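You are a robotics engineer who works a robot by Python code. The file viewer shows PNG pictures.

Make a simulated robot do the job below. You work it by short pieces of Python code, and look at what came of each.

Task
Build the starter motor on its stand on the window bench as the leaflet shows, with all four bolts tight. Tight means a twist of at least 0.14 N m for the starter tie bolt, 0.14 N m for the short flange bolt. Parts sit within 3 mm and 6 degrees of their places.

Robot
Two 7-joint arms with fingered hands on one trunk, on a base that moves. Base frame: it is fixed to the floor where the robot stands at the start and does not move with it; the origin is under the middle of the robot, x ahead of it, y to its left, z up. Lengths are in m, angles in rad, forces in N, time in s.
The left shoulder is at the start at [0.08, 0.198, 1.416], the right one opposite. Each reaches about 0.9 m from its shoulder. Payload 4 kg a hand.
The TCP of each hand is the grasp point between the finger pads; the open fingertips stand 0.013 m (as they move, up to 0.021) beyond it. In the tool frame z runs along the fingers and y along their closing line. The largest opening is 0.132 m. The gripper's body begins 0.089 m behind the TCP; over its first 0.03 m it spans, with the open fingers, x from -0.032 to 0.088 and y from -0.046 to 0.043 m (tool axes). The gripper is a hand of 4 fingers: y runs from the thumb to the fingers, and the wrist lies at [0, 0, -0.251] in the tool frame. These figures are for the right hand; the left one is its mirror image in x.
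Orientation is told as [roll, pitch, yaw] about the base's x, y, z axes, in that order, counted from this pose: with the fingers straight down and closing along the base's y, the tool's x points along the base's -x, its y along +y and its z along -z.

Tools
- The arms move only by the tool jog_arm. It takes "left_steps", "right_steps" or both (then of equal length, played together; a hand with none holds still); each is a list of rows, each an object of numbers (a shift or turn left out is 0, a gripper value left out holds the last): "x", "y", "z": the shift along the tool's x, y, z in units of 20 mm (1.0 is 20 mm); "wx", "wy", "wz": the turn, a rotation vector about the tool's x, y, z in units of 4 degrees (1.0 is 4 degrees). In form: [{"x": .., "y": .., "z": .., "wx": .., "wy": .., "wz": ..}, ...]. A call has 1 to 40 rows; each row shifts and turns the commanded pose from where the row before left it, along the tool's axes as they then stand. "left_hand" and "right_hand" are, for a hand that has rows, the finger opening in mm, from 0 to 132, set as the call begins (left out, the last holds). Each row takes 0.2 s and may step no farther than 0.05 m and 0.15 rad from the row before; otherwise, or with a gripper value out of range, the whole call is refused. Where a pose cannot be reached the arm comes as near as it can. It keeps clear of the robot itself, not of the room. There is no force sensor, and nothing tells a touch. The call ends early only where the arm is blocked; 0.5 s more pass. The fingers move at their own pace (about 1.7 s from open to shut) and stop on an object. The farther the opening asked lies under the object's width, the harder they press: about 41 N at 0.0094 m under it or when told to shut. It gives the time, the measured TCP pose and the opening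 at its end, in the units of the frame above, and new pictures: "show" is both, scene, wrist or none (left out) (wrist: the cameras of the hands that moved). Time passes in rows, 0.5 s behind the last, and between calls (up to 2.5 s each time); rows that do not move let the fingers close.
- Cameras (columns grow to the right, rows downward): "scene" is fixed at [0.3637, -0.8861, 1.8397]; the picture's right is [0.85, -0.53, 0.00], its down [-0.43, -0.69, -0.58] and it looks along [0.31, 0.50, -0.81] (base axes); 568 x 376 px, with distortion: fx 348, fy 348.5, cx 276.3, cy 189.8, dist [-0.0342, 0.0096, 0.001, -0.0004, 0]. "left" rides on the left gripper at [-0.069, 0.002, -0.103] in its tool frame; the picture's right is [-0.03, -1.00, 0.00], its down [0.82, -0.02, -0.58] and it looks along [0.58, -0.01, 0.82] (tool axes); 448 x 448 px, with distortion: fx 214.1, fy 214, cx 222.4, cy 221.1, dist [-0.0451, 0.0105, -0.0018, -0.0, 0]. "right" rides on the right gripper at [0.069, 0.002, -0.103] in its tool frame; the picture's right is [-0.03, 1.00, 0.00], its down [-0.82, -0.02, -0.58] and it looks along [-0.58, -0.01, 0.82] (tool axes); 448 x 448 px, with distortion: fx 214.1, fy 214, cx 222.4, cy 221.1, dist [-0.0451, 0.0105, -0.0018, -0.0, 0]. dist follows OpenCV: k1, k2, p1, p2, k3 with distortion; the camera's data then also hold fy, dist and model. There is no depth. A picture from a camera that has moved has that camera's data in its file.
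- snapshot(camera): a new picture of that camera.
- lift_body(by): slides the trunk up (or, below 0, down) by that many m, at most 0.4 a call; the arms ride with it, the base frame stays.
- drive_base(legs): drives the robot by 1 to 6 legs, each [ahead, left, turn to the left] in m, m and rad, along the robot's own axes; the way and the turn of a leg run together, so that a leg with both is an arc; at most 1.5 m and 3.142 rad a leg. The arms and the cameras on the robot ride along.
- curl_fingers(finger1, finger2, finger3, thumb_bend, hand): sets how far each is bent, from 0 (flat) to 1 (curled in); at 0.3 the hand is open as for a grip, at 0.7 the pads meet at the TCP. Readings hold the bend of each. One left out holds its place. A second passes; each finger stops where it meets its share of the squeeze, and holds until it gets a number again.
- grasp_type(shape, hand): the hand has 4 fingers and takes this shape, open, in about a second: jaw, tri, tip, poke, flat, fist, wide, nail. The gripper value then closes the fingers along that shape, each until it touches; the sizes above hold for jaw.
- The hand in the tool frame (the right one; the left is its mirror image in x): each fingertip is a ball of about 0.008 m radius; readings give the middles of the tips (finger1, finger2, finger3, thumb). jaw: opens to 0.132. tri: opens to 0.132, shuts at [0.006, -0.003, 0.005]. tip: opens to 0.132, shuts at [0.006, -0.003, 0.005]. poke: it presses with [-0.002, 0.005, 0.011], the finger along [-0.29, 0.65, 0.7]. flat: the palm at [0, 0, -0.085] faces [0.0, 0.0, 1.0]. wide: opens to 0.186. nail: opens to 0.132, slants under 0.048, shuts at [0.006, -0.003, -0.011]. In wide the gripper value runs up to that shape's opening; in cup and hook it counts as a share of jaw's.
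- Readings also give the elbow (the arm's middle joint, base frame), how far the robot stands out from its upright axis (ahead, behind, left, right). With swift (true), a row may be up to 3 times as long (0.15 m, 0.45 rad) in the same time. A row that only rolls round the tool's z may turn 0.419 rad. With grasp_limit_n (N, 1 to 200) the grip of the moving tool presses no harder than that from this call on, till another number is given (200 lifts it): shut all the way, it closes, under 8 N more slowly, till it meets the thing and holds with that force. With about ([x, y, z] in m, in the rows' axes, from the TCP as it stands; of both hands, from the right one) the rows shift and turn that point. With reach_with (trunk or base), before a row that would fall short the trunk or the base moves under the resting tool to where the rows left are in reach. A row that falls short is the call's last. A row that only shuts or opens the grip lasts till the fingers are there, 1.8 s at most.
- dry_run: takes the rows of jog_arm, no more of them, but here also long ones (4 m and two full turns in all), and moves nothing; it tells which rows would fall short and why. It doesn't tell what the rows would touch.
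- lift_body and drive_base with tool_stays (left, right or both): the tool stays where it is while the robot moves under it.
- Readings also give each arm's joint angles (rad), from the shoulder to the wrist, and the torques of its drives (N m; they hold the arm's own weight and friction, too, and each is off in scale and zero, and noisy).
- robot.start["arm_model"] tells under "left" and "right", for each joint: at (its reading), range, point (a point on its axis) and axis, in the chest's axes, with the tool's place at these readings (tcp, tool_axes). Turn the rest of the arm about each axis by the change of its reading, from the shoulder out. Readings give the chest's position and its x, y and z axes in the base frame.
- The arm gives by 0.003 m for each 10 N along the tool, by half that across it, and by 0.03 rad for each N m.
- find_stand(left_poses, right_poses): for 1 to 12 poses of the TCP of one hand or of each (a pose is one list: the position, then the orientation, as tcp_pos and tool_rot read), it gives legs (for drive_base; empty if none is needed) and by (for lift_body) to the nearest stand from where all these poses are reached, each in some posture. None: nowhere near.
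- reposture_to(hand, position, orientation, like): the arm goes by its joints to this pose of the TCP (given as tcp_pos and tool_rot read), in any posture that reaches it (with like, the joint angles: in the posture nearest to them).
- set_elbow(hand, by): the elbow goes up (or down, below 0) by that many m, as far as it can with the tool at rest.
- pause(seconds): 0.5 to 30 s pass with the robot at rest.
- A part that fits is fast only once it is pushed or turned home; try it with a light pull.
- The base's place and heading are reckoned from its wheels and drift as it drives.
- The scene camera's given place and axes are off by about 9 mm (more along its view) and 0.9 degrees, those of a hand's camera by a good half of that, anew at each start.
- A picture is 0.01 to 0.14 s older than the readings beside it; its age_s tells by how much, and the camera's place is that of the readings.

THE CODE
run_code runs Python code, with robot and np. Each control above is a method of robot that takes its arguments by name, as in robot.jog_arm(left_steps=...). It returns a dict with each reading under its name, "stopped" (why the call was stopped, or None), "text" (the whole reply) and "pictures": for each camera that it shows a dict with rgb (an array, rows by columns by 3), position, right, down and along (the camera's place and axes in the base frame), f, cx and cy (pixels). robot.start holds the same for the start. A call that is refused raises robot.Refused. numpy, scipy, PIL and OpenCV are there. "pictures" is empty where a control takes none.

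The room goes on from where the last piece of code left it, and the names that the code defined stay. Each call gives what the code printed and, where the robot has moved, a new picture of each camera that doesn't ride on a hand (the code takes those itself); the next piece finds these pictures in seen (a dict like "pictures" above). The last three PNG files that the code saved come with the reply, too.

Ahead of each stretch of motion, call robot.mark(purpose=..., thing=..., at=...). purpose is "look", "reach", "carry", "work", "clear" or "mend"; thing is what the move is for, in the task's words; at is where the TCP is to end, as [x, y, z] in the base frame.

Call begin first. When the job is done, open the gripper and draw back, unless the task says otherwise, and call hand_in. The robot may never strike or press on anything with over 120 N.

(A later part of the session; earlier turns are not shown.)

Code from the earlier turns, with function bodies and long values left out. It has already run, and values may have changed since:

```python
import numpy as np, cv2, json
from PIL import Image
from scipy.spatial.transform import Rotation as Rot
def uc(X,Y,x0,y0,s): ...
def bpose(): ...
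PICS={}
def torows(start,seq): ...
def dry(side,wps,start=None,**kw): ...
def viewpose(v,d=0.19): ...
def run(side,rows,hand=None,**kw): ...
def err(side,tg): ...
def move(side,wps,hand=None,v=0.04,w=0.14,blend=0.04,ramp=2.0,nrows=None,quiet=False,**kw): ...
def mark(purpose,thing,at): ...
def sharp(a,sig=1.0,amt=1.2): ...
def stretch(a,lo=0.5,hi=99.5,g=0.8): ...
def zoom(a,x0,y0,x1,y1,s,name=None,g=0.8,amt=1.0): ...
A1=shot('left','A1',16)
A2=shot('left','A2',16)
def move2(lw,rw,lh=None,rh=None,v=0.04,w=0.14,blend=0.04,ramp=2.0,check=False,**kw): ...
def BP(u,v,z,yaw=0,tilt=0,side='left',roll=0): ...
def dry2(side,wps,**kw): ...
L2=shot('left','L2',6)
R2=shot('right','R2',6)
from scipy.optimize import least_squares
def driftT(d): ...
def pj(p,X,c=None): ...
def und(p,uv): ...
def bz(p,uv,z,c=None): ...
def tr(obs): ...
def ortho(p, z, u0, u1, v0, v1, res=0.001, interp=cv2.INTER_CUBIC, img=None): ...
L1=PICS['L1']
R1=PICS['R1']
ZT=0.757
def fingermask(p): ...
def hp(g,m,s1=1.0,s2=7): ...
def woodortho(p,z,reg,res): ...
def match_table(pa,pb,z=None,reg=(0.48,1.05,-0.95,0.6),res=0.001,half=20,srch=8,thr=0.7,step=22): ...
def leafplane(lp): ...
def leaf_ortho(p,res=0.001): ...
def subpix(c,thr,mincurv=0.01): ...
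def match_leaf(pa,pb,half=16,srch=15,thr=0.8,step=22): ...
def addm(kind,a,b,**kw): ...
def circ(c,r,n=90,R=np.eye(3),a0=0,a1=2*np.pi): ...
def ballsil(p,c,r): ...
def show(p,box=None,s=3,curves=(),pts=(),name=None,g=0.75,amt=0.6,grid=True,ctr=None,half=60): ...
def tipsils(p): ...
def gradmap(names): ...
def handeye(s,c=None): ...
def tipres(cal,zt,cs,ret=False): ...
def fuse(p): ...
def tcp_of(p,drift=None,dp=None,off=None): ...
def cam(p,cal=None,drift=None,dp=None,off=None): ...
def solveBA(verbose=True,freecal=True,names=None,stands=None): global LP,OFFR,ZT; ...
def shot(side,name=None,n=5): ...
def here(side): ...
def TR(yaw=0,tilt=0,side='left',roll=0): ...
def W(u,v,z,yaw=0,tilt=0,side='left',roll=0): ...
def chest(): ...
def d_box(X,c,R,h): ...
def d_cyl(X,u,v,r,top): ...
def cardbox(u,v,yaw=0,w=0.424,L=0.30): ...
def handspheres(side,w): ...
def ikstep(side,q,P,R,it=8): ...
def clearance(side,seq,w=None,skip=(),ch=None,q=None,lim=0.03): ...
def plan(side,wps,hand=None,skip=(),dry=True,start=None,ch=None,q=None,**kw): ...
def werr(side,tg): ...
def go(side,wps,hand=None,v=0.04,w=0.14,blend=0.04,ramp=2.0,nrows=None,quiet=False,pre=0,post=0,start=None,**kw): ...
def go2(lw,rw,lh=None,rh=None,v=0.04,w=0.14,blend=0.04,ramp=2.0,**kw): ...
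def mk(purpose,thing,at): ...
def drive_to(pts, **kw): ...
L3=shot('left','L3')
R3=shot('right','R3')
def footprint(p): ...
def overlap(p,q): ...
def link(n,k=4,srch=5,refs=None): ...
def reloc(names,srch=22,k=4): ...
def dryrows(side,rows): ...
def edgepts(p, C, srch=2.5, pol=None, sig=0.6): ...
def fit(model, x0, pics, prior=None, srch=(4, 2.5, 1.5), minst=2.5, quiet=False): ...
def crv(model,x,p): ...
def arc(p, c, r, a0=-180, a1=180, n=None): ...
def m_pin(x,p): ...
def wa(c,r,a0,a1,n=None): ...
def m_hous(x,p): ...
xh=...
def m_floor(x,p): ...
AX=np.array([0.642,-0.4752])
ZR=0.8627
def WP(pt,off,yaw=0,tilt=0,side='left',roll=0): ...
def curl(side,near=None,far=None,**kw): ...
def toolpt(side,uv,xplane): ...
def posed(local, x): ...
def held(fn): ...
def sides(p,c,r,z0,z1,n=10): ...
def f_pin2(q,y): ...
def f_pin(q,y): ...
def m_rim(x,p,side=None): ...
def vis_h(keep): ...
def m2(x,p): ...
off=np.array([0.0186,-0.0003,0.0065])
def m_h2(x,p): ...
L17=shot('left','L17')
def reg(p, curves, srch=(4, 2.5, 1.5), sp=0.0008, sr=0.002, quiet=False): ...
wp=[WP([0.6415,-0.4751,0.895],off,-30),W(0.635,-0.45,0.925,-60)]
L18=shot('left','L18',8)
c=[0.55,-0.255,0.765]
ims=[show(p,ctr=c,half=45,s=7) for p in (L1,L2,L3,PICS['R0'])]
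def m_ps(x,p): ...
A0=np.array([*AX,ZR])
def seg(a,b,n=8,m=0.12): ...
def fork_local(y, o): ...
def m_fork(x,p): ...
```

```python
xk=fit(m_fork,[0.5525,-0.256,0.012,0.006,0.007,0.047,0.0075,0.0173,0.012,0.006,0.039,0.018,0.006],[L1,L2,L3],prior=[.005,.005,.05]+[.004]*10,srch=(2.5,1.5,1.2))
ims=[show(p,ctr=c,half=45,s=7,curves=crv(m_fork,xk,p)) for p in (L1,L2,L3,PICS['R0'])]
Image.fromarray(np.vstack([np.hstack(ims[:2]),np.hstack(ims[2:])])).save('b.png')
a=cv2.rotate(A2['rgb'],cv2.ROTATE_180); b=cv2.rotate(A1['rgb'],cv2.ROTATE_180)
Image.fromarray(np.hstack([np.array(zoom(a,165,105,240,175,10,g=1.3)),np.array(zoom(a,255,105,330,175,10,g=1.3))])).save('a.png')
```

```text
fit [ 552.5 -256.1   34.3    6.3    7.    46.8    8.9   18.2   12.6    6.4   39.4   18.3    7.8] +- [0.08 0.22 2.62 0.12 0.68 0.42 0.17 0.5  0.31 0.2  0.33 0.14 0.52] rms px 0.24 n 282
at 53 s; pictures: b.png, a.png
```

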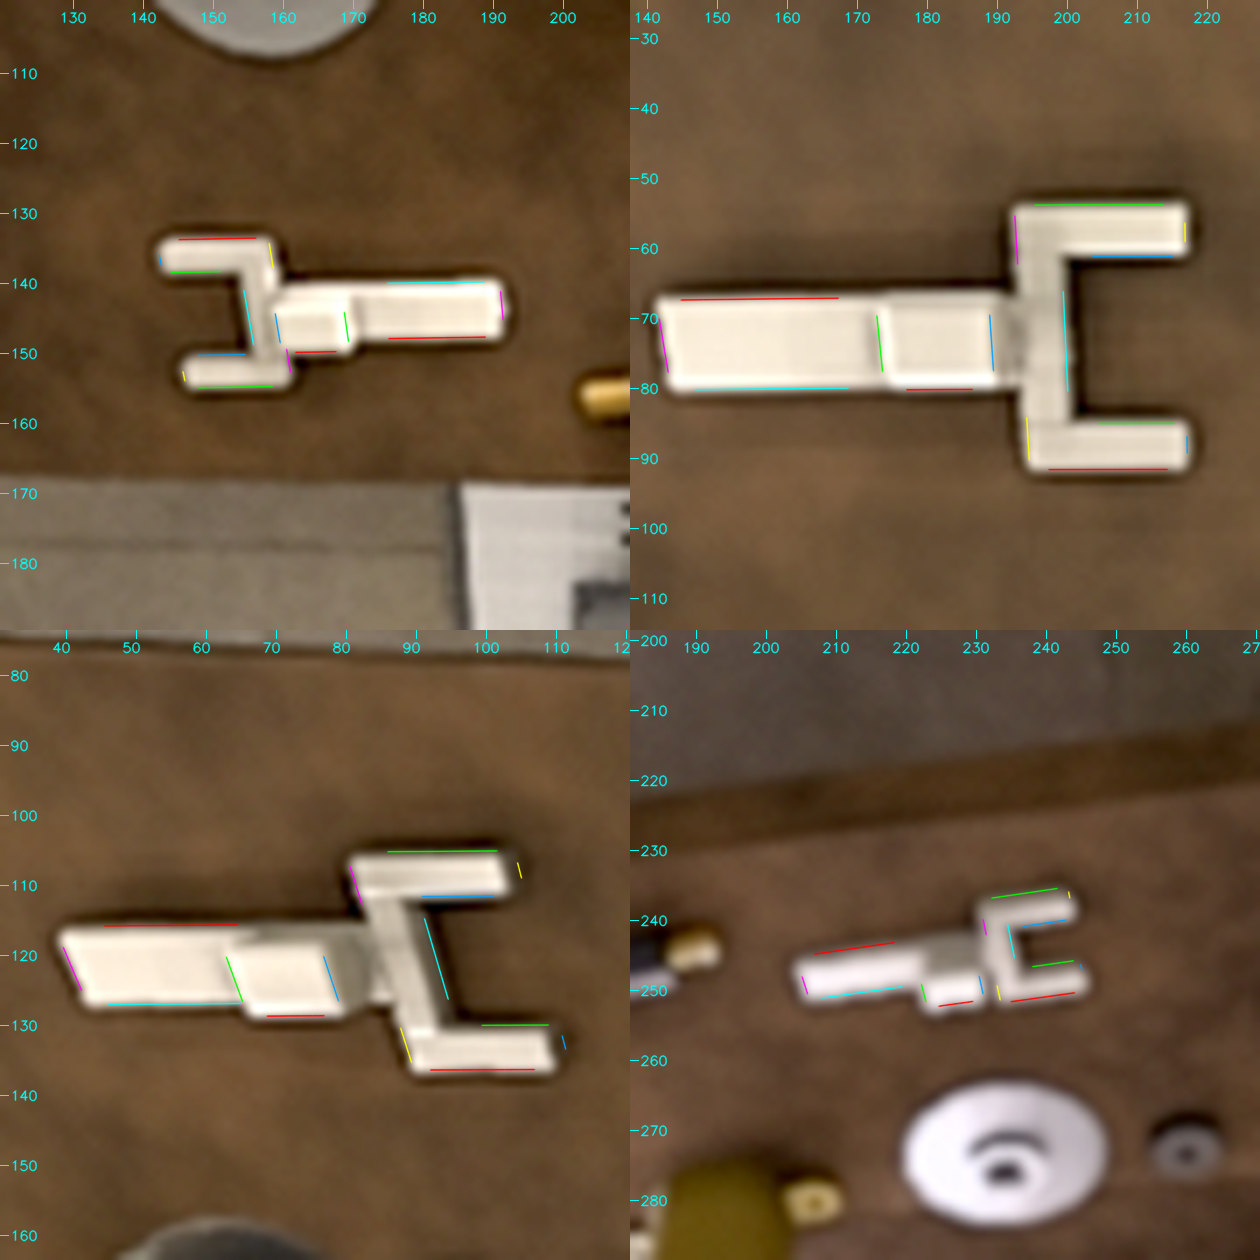

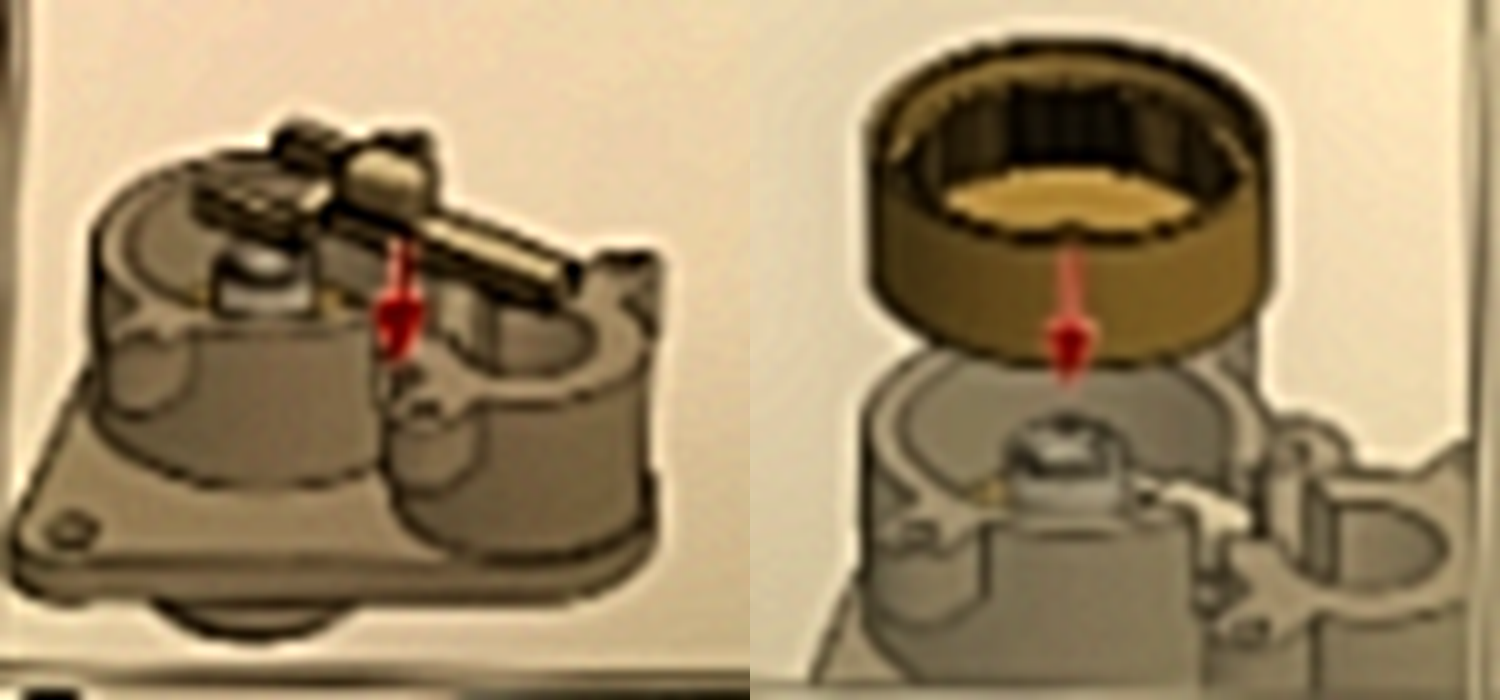

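```python
FL=np.array([0.018,0,0.006])
wp=[WP([0.59,-0.35,0.90],FL,-75),WP([0.5525,-0.262,0.83],FL,-88),WP([0.5525,-0.2565,0.80],FL,-88)]
plan('left',wp+[WP([0.5525,-0.2565,0.774],FL,-88)],blend=0.05)
```

```text
left 10 rows; every row is in reach | close: {('hand', 'solenoid'): (0.019, 15), ('hand', 'bench'): (0.007, 29)} of 30 | ik 0.0002 [-0.59 -0.34  0.32  1.55  2.56  1.85  0.04]
at 53 s; pictures: scene
```

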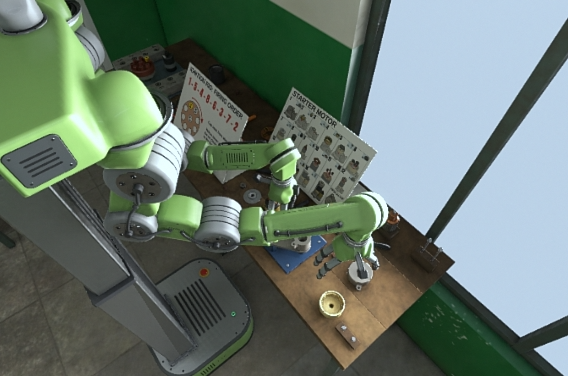

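```python
mk('reach','shift fork',WP([0.5525,-0.2565,0.774],FL,-88)[0])
go('left',wp,blend=0.05);
```

```text
left 9 rows; at [ 0.5515 -0.238   0.8073] err mm [-0.4  0.5  1.3] deg [0.17 0.21 0.24] grip 0.1375 q [-0.59, -0.372, 0.372, 1.602, 2.503, 1.96, -0.014] t 54.9
at 55 s; pictures: scene
```

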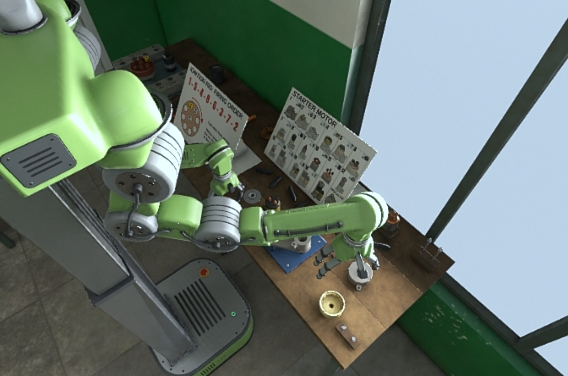

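```python
def pinchmask(p):
    # image mask without the fingers, from the fingertip readings
    m=np.ones((448,448),np.uint8)*255; o,R=handeye(p['side']); c=(o,R)
    for t in p['tips']:
        s=np.sign(t[1]) or 1; b=(0.074-abs(t[1]))/0.066
        dip=np.array([t[0],s*(0.0697-0.0405*b),-0.018+0.006*min(1,1.5*b)]); pip=np.array([t[0],s*(0.057-0.008*b),-0.048+0.004*b]); base=np.array([t[0],s*0.033,-0.092])
        for A,B,r in ((t,dip,.0105),(dip,pip,.013),(pip,base,.015)):
            for k in np.linspace(0,1,7):
                X=A+(B-A)*k; q=(X-o)@R
                if q[2]>0.012:
                    uv=pj(p,X,c)[0]; cv2.circle(m,(int(uv[0]),int(uv[1])),int(r/q[2]*214*1.12+2),0,-1)
    m[432:]=0; return m
def shot2(side,name,n=5,heldr=0):
    p=shot(side,name,n); p['mask']=pinchmask(p)
    if heldr: cv2.circle(p['mask'],(218,215),heldr,0,-1)
    return p
L19=shot2('left','L19',6); print(link('L19')); solveBA(1,False,['L19'],[])
xk=fit(m_fork,xk,[L1,L2,L3,L19],prior=[.005,.005,.05]+[.002]*10,srch=(2.5,1.5,1.2))
q=dict(L19); q['rgb']=(L19['rgb']*(0.6+0.4*(L19['mask']>0))[...,None]).astype(np.uint8)
show(q,name='a.png',s=2); show(L19,ctr=[0.5525,-0.256,0.77],half=75,s=7,name='b.png',curves=crv(m_fork,xk,L19));
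```

```text
[('L2', 36, [-0.8, -0.0]), ('L3', 14, [-0.5, -0.4]), ('L1', 40, [-0.7, 0.0]), ('R0', 27, [-0.6, 0.1])]
L19 [-0.5 -0.5 -0.6  0.6  0.6 -1.9]
fit [ 552.4 -256.1   32.7    6.3    6.7   46.9    8.8   18.6   12.9    6.2   39.3   18.2    8.1] +- [0.05 0.22 1.87 0.08 0.49 0.4  0.14 0.4  0.28 0.15 0.25 0.11 0.42] rms px 0.24 n 380
a.png L19 box (0, 0, 448, 448) s 2
b.png L19 box (142, 132, 292, 282) s 7
at 55 s; pictures: a.png, b.png
```

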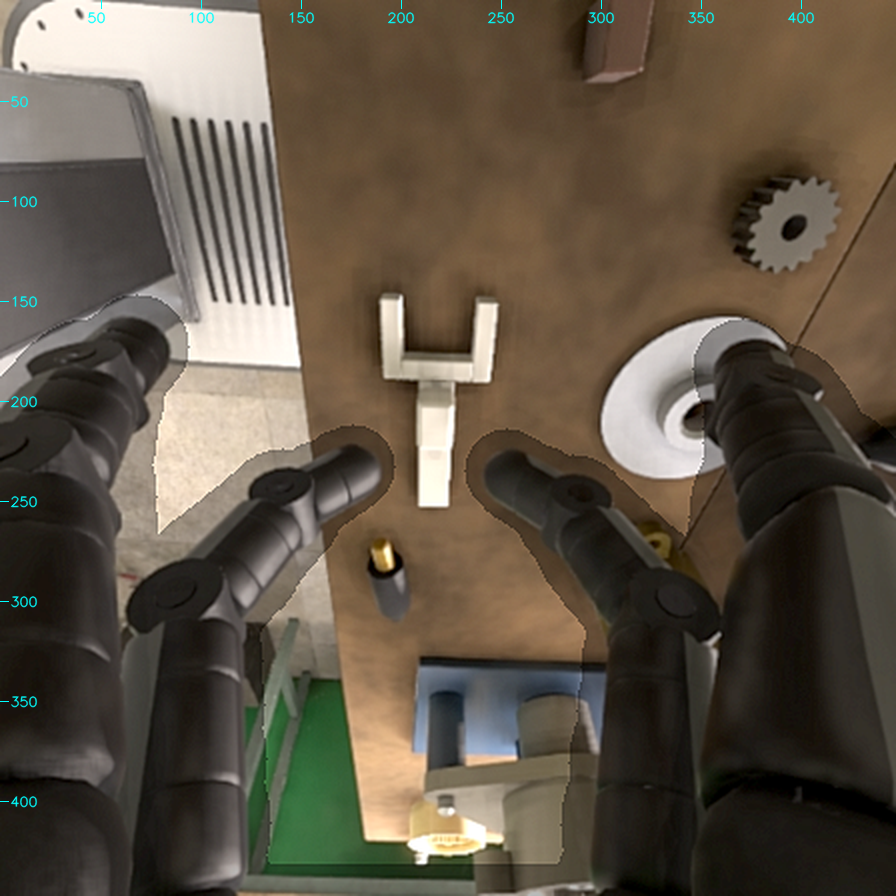

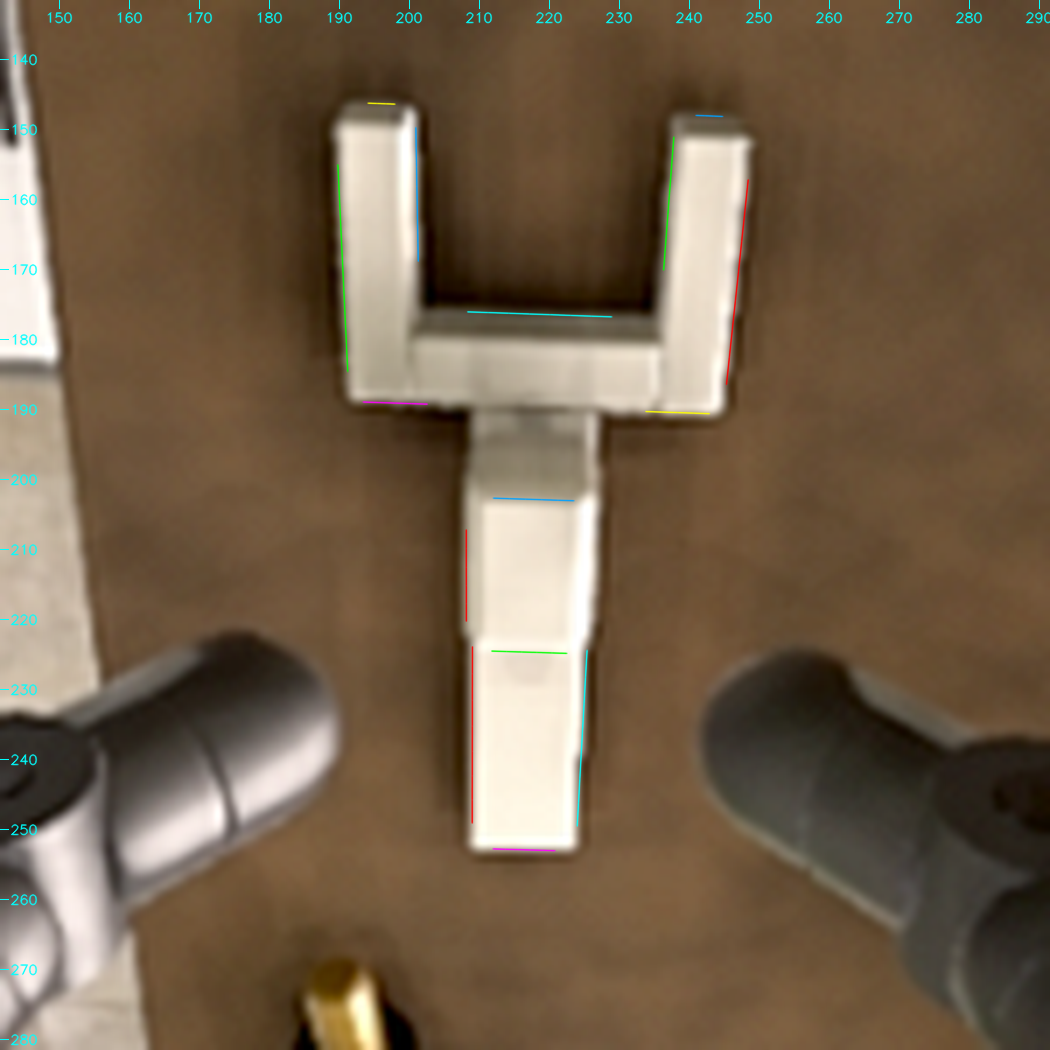

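```python
wp=[WP([0.5524,-0.2566,0.7738],FL,-88.1)]
go('left',wp,v=0.015)
curl('left',far=0.70);
```

```text
left 4 rows; at [ 0.5515 -0.2377  0.7799] err mm [-0.4  0.9  0.1] deg [ 0.06 -0.04 -0.15] grip 0.1375 q [-0.59, -0.335, 0.312, 1.541, 2.562, 1.838, 0.04] t 55.9
left tips [[-0.0182, 0.0736, 0.0062], [0.0174, 0.0122, 0.0075], [0.0174, -0.012, 0.0071], [-0.0177, -0.0785, 0.0043]] bend [0.3, 0.67, 0.67, 0.3] shape fingers grip 0.1379 t 57.2
at 57 s; pictures: scene
```

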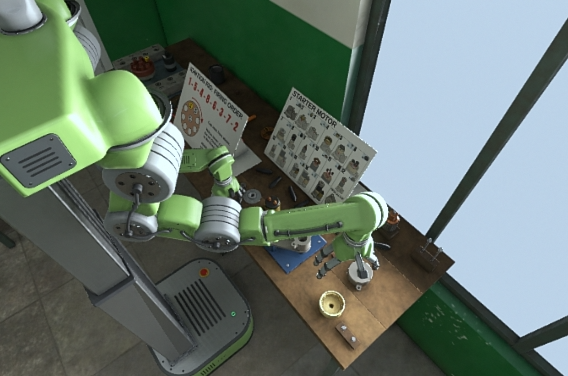

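```python
L20=shot2('left','L20',6); P,R=tcp_of(L20)
def rigid(localfn):
    def m(x,p):
        Rr=Rot.from_rotvec(x[3:6]).as_matrix(); t=np.array(x[:3]); o=Rr.T@(cam(p)[0]-t)
        return [c@Rr.T+t for c in localfn(o)]
    return m
mf=rigid(lambda o:[c for i,c in enumerate(fork_local(xk[3:],o)) if i not in (0,5,12)])
xg=fit(mf,[xk[0],xk[1],ZT,0,0,xk[2]],[L20],prior=[.003,.003,.0007,.01,.01,.05])
def intool(x,p):
    P,R=tcp_of(p); Rr=Rot.from_rotvec(x[3:6]).as_matrix(); return R.T@(x[:3]-P),R.T@Rr
def fromtool(g,p):
    P,R=tcp_of(p); return np.r_[P+R@g[0],Rot.from_matrix(R@g[1]).as_rotvec()]
G=intool(xg,L20); print(G)
show(L20,ctr=[0.5525,-0.256,0.77],half=75,s=7,name='b.png',curves=crv(mf,xg,L20));
```

```text
fit [ 552.6 -256.   760.8   -5.5    1.3   29.5] +- [0.23 0.2  0.29 4.83 9.21 6.99] rms px 0.32 n 76
(array([ 0.0182, -0.0004,  0.0191]), array([[ 0.0008, -1.    , -0.0057],
       [-1.    , -0.0008, -0.0029],
       [ 0.0029,  0.0057, -1.    ]]))
b.png L20 box (140, 156, 290, 306) s 7
at 57 s; pictures: b.png
```

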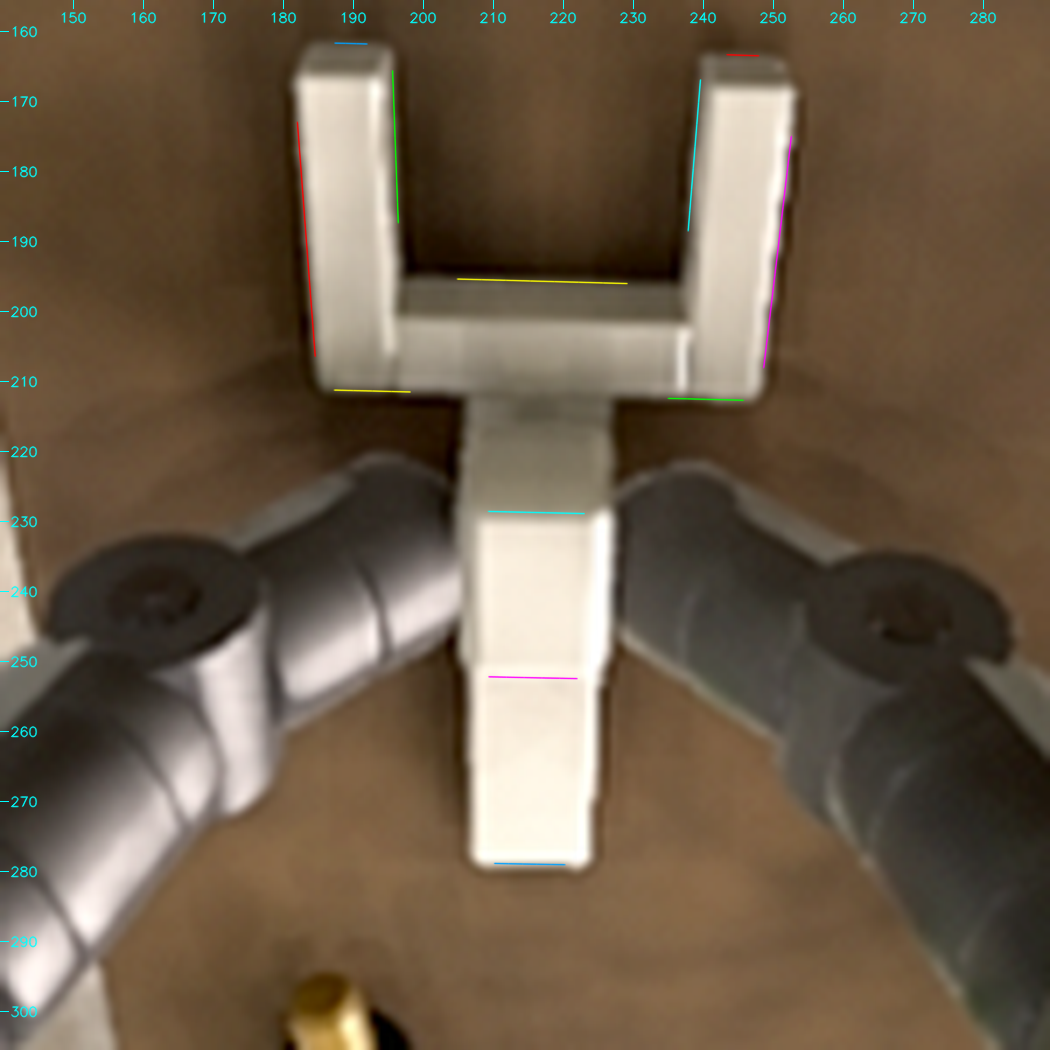

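```python
def WG(g,t,yaw=0,Rr=None):
    Rr=Rot.from_euler('z',np.radians(yaw)).as_matrix() if Rr is None else Rr; R=Rr@g[1].T; return (np.array(t,float)-R@g[0],R)
FK=np.array([AX[0],AX[1]-0.0323])
wp=[WG(G,[0.5525,-0.262,0.83],1.7),WG(G,[0.575,-0.36,0.895],1),WG(G,[FK[0],FK[1]+0.02,0.895],0),WG(G,[*FK,0.874],-0.13)]
plan('left',wp,blend=0.04)
mk('carry','shift fork',WG(G,[*FK,0.859],0)[0])
r=go('left',wp,blend=0.04,v=0.035); print(r['left_fingertips'])
```

```text
left 11 rows; every row is in reach | close: {('hand', 'bench'): (0.017, 0), ('hand', 'solenoid'): (0.02, 13), ('hand', 'motor'): (0.022, 35)} of 36 | ik 0.0003 [-0.91  0.48  0.23  0.93  2.46  2.02  0.23]
left 13 rows; at [ 0.6414 -0.4911  0.8932] err mm [-0.2 -1.7 -0.1] deg [-0.33  0.15  0.35] grip 0.1379 q [-0.904, 0.463, 0.246, 0.948, 2.464, 2.03, 0.229] t 60.4
[[-0.0182, 0.0736, 0.0062], [0.0184, 0.0112, 0.0075], [0.0174, -0.012, 0.0071], [-0.0177, -0.0785, 0.0043]]
at 60 s; pictures: scene
```

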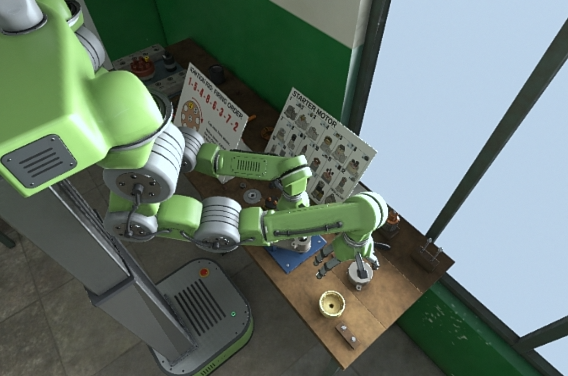

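```python
L21=shot2('left','L21',6); R7=shot('right','R7')
def hcurves(spec):
    # spec: list of (name,a0,a1)
    u,v,z,yaw,ri,ro,d,rs,rso,e1,e2,rh=xh; Z=Rot.from_euler('z',yaw).as_matrix(); c=np.array([u,v,z]); T=lambda C:C@Z.T+c; out=[]
    D={'ri':((0,0,0),ri),'ro':((0,0,0),ro),'rs':((0,-d,0),rs),'rso':((0,-d,0),rso),'e+':((e1,0,0),rh),'e-':((-e1,0,0),rh),'s+':((e2,-d,0),rh),'s-':((-e2,-d,0),rh)}
    for s in spec:
        if isinstance(s,str): out.append(T(wa(*D[s],0,360,16)))
        else: out.append(T(wa(*D[s[0]],s[1],s[2])))
    return out
hc=hcurves([('ri',0,180),('ro',25,155),'e+','e-'])
reg(L21,hc); xg=fit(mf,fromtool(G,L21),[L21],prior=[.003,.003,.001,.05,.03,.05]); print(intool(xg,L21))
show(L21,ctr=[*FK,0.87],half=90,s=6,name='a.png',curves=crv(mf,xg,L21)+hc);show(R7,ctr=[*FK,0.87],half=45,s=12,name='b.png',curves=crv(mf,xg,R7));
```

```text
reg L21 [-0.5  0.1 -0.2  0.   0.2  0.1] rms px 0.33 82
fit [ 641.5 -509.3  873.3   -9.1   14.7    2.5] +- [ 0.32  0.24  0.36  6.22 18.73  9.85] rms px 0.39 n 76
(array([ 0.0184, -0.0005,  0.0197]), array([[ 0.0023, -1.    , -0.0091],
       [-0.9999, -0.0021, -0.0148],
       [ 0.0148,  0.0092, -0.9998]]))
a.png L21 box (127, 126, 307, 306) s 6
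b.png R7 box (239, 233, 329, 323) s 12
at 60 s; pictures: a.png, b.png
```

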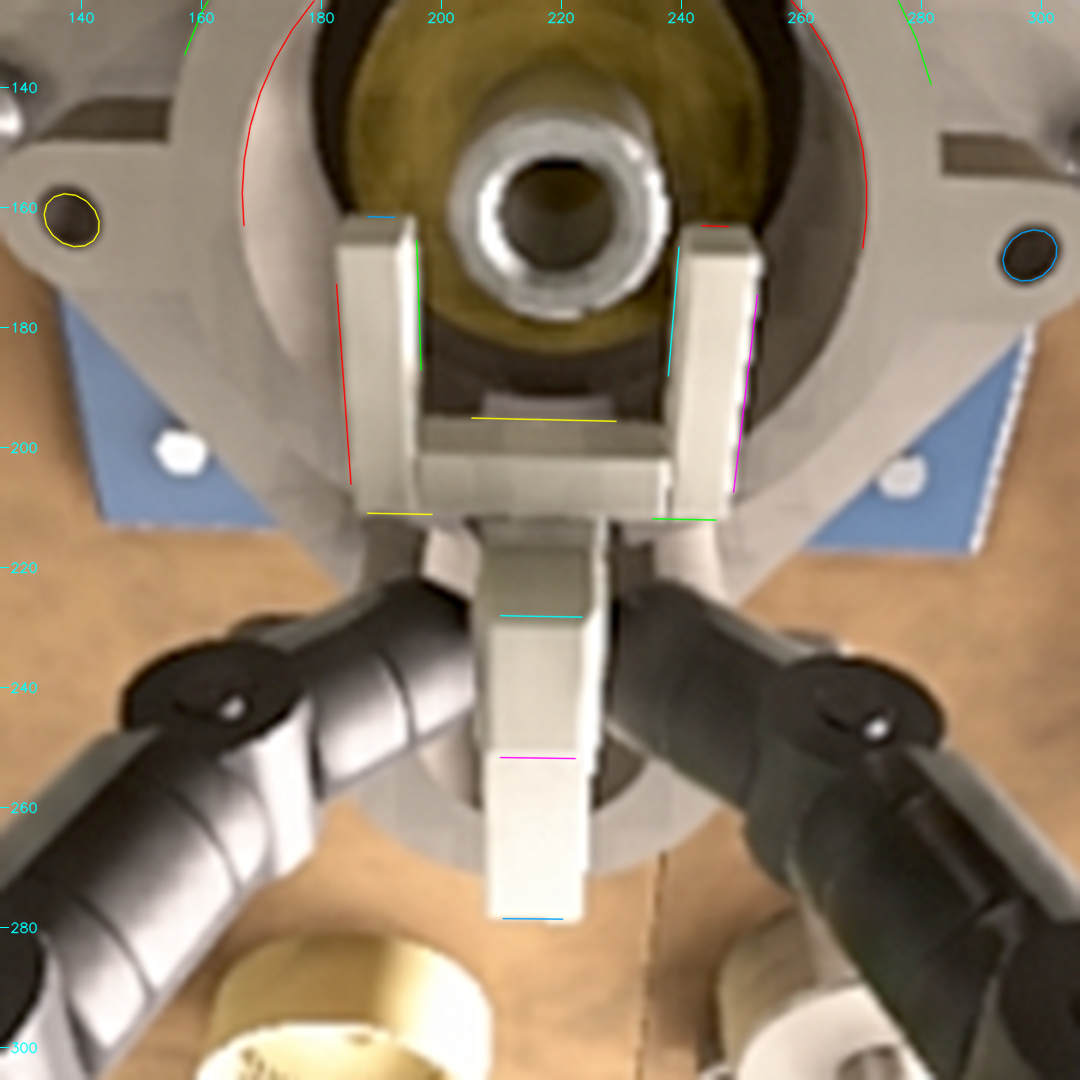

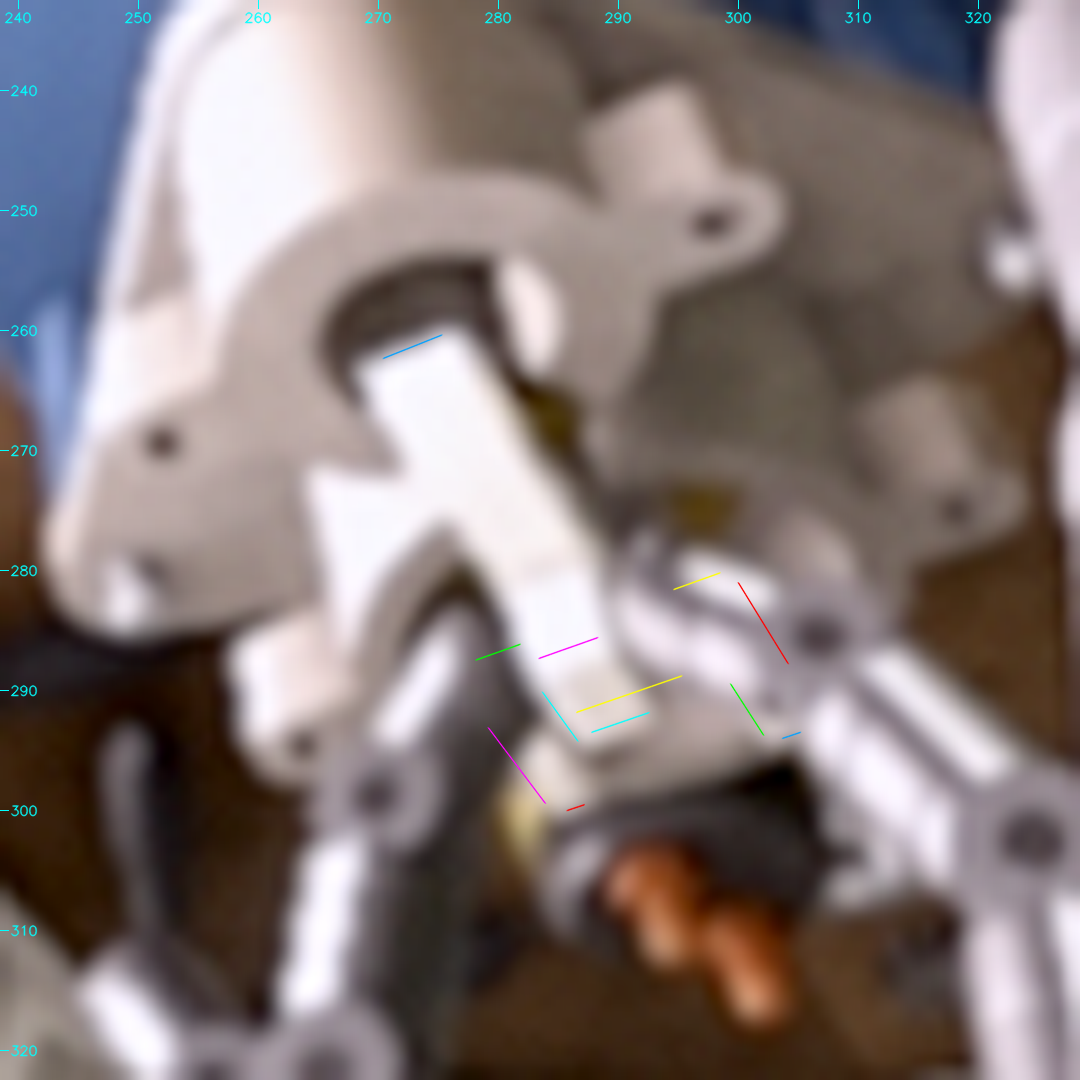

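```python
G=(np.array([0.0183,-0.00045,0.0194]),G[1])
wp=[WG(G,[0.6421,FK[1],0.868],-0.13),WG(G,[0.6421,FK[1],0.8592],-0.13)]
r=go('left',wp,v=0.008,blend=0.003); print(r['left_fingertips'])
```

```text
left 4 rows; at [ 0.6423 -0.4874  0.8776] err mm [ 0.7  2.  -1.1] deg [ 0.23 -0.04 -0.12] grip 0.1379 q [-0.902, 0.478, 0.213, 0.922, 2.487, 1.972, 0.25] t 61.4
[[-0.0182, 0.0736, 0.0062], [0.0184, 0.0112, 0.0075], [0.0174, -0.012, 0.0071], [-0.0177, -0.0785, 0.0043]]
at 61 s; pictures: scene
```

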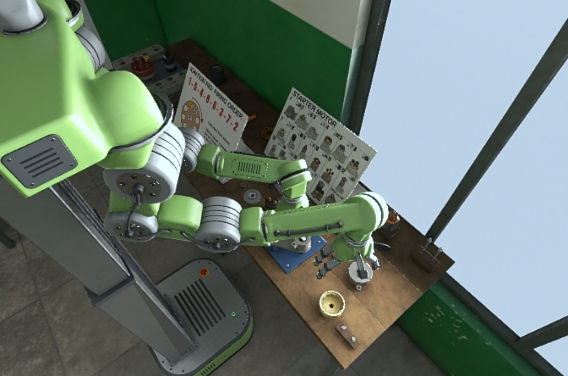

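```python
L22=shot2('left','L22',6)
hc=hcurves([('ri',0,180),('ro',25,155),'e+','e-'])
reg(L22,hc); xg=fit(mf,fromtool(G,L22),[L22],prior=[.003,.003,.001,.05,.03,.05]); print(intool(xg,L22)[0])
show(L22,ctr=[*FK,0.87],half=90,s=6,name='a.png',curves=hc);
```

```text
reg L22 [-0.2 -1.1  0.4  0.   0.1  0. ] rms px 0.35 81
fit [ 642.5 -506.6  858.4    4.4    5.4   -4.3] +- [ 0.32  0.23  0.35  5.8  18.29  9.53] rms px 0.38 n 76
[ 0.0183 -0.0005  0.0195]
a.png L22 box (125, 144, 305, 324) s 6
at 61 s; pictures: a.png
```

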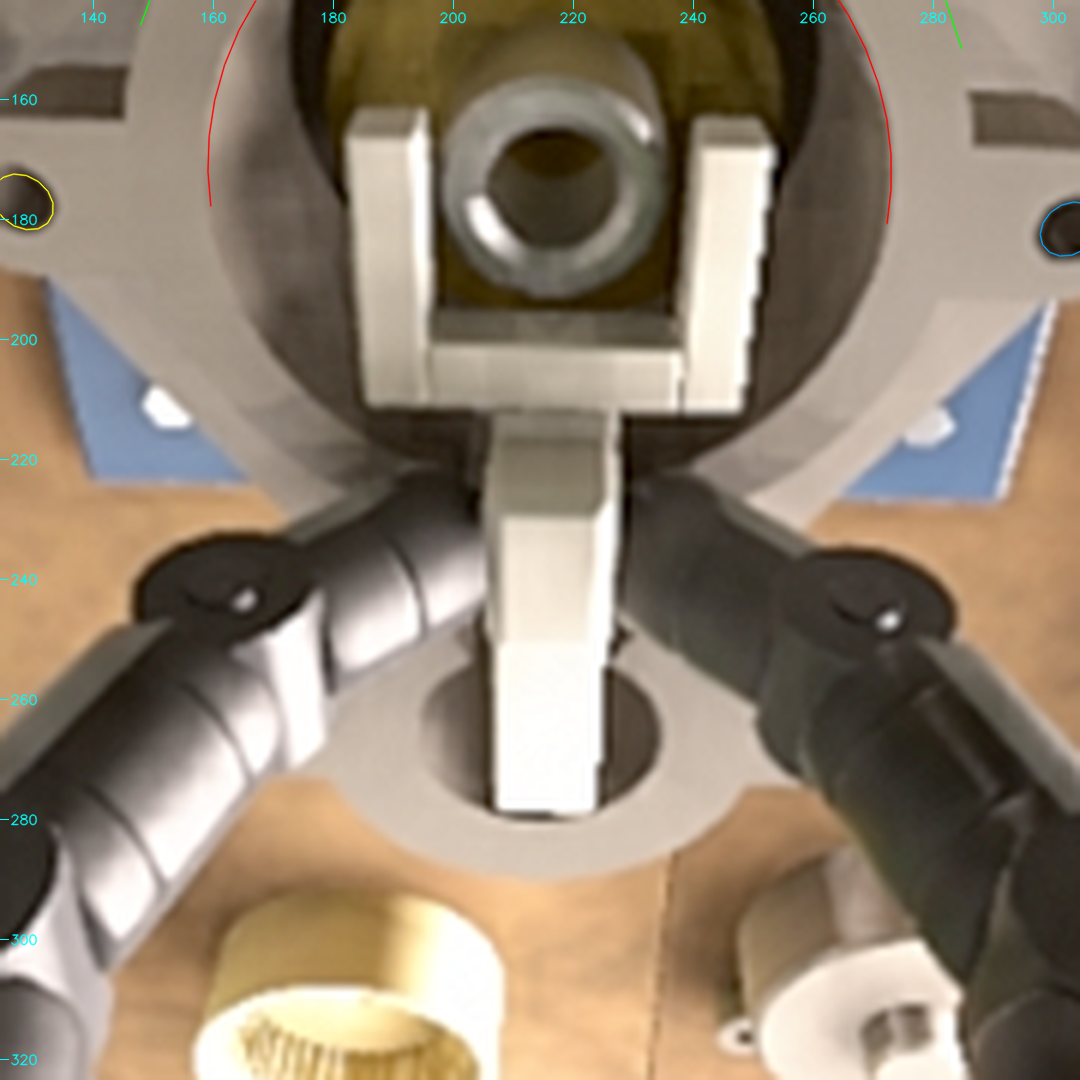

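```python
mk('clear','shift fork',here('left')[0])
curl('left',far=0.61);
```

```text
left tips [[-0.0182, 0.0736, 0.0062], [0.0177, 0.0221, 0.0061], [0.0183, -0.0226, 0.0057], [-0.0177, -0.0785, 0.0043]] bend [0.3, 0.61, 0.61, 0.3] shape fingers grip 0.1378 t 62.4
at 62 s; pictures: scene
```

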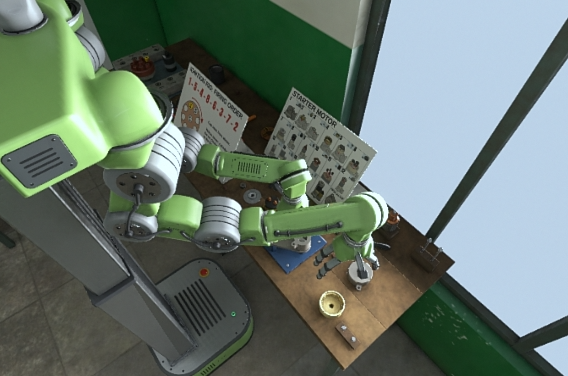

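```python
L23=shot2('left','L23',6); R8=shot('right','R8')
reg(L23,hc); x0=np.r_[*FK,0.84,0,0,0]
show(L23,ctr=[*FK,0.86],half=90,s=6,name='a.png',curves=crv(mf,x0,L23));show(R8,ctr=[*FK,0.87],half=45,s=12,name='b.png');
```

```text
reg L23 [-0.1 -1.2 -0.  -0.   0.   0. ] rms px 0.33 81
a.png L23 box (125, 134, 305, 314) s 6
b.png R8 box (239, 233, 329, 323) s 12
at 62 s; pictures: a.png, b.png
```

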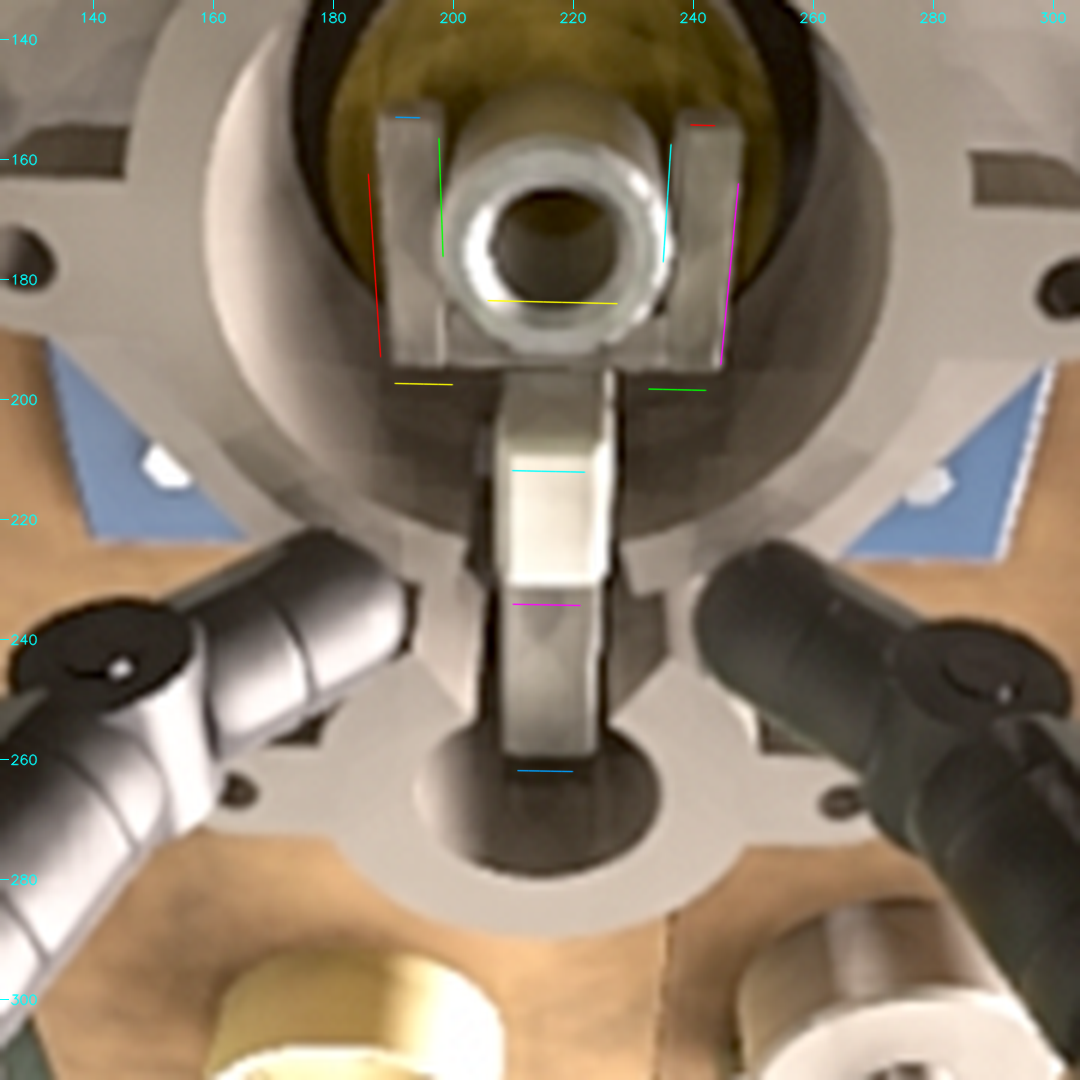

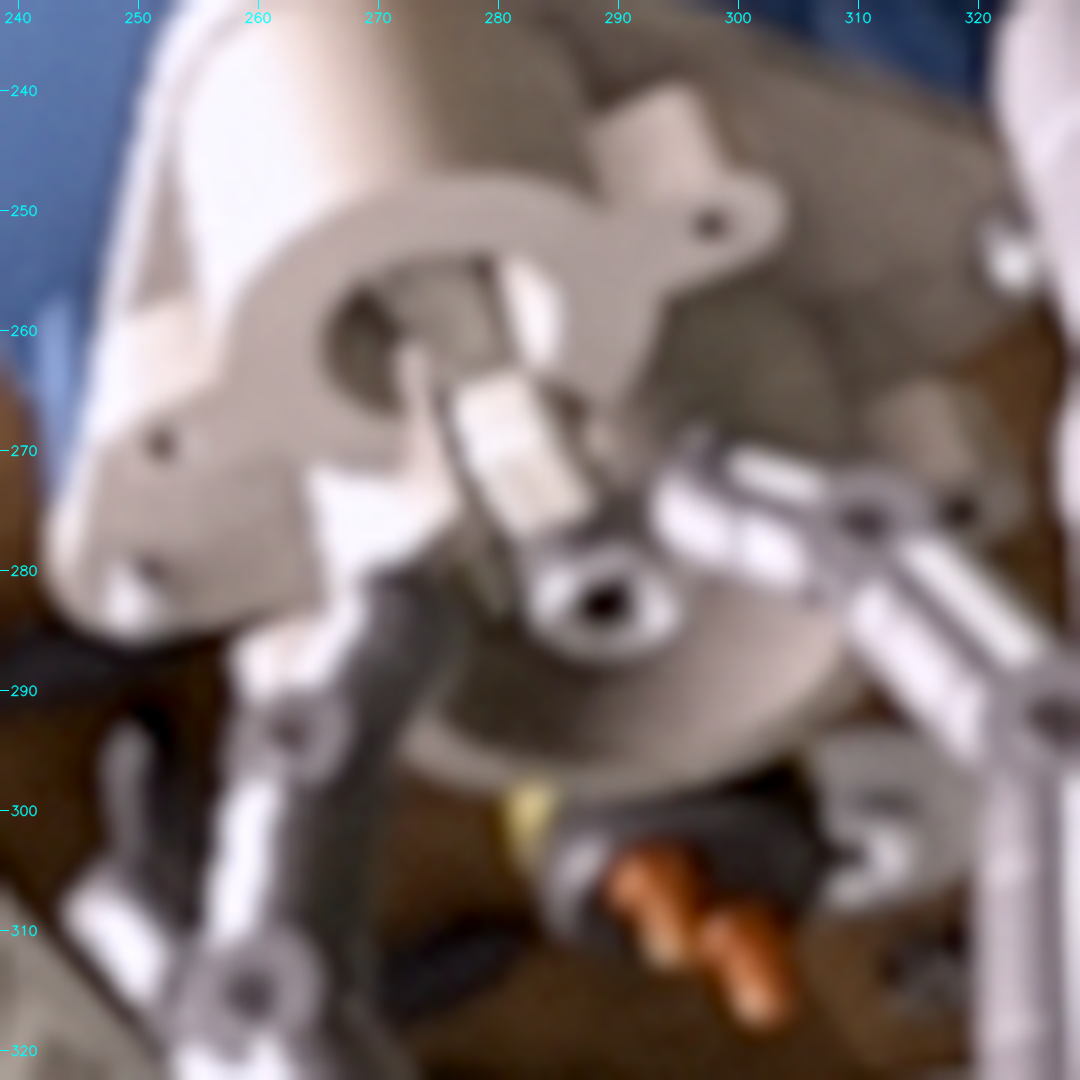

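```python
mf2=rigid(lambda o:[c for i,c in enumerate(fork_local(xk[3:],o)) if i in (1,3,4,6,8,9,10,13,14)])
xg=fit(mf2,np.r_[0.6428,-0.506,0.839,0,0,0],[L23],prior=[.003,.003,.001,.03,.02,.05])
def m_ring(x,p):
    u,v,zt,ro,ri,zb,zf,rh=x
    return [arc(p,(u,v,zt),ro,70,290),arc(p,(u,v,zf),rh,0,360,20)]+([arc(p,(u,v,zb),ro,-50,50)] if p['name']!='R3' else [arc(p,(u,v,zt),ro,-70,70)])
X,e=tr([(R1,uc(1166-896,214,0,0,2)),(R2,uc(923,516,0,0,3)),(R3,uc(708,318,0,0,3))]); print(X,e)
xr=fit(m_ring,[X[0],X[1],0.79,0.038,0.034,0.762,X[2],0.006],[R1,R2,R3],srch=(4,2.5,1.5))
ims=[show(p,ctr=[X[0],X[1],0.78],half=45,s=7,curves=crv(m_ring,xr,p),g=1.5) for p in (R1,R2,R3)]+[show(L23,box=(150,285,240,375),s=7,curves=crv(m_ring,xr,L23),g=1.5)]
Image.fromarray(np.vstack([np.hstack(ims[:2]),np.hstack(ims[2:])])).save('b.png')
```

```text
fit [ 642.7 -506.4  838.    -3.8   -0.8    2.2] +- [ 0.38  0.31  0.44  6.38 17.9  10.76] rms px 0.26 n 50
[ 0.5928 -0.7431  0.7654] [[np.float64(-0.1), np.float64(-0.2)], [np.float64(-0.0), np.float64(0.1)], [np.float64(-0.1), np.float64(0.1)]]
fit [ 592.8 -742.6  792.6   38.5   34.   764.4  765.1    6.1] +- [ 0.09  0.11  0.42  0.12 20.    0.84  0.57  0.14] rms px 0.21 n 214
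at 62 s; pictures: b.png
```

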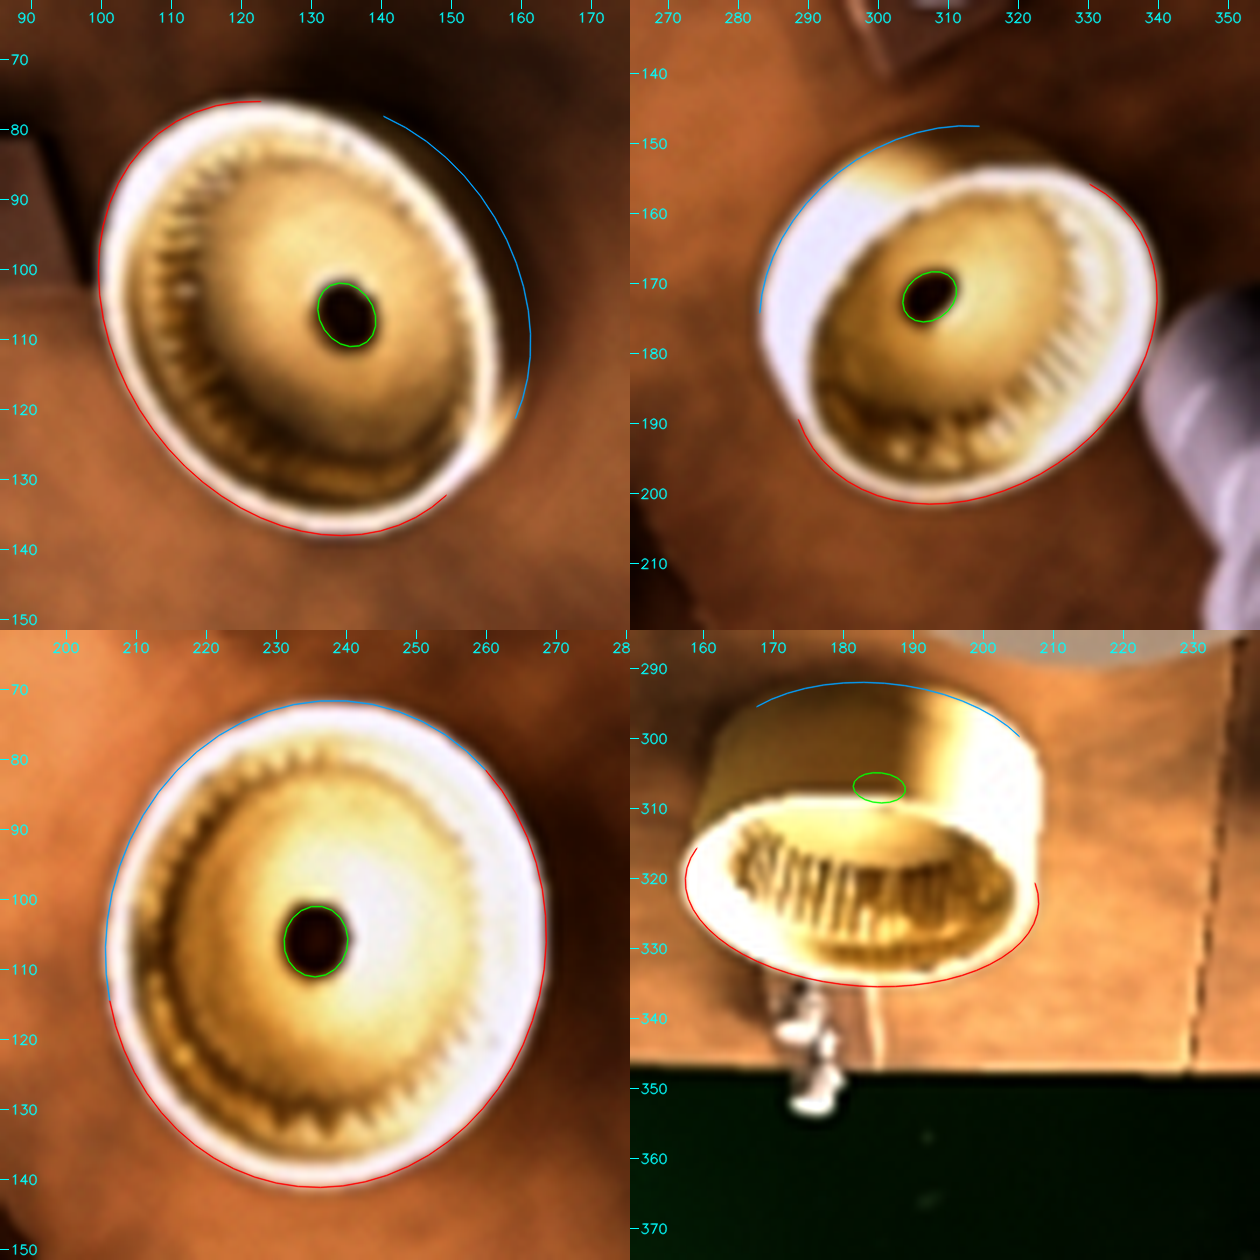

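```python
lw=[W(0.642,-0.48,0.915,-90),W(0.642,-0.325,0.925,-90)]
rw=[W(0.5928,-0.7426,0.83,45,0,'right')]
plan('left',lw,blend=0.03); plan('right',rw+[W(0.5928,-0.7426,0.787,45,0,'right')],hand=104)
```

```text
left 7 rows; every row is in reach | close: {('hand', 'motor'): (0.018, 0)} of 19 | ik 0.0003 [-0.65 -0.08  0.61  1.36  2.22  2.42 -0.28]
right 8 rows; every row is in reach | close: {('hand', 'ring'): (0.007, 20), ('hand', 'bench'): (0.014, 20)} of 21 | ik 0.0001 [ 0.78 -0.23  0.83  0.8   2.64  1.67 -0.49]
at 62 s; pictures: scene
```

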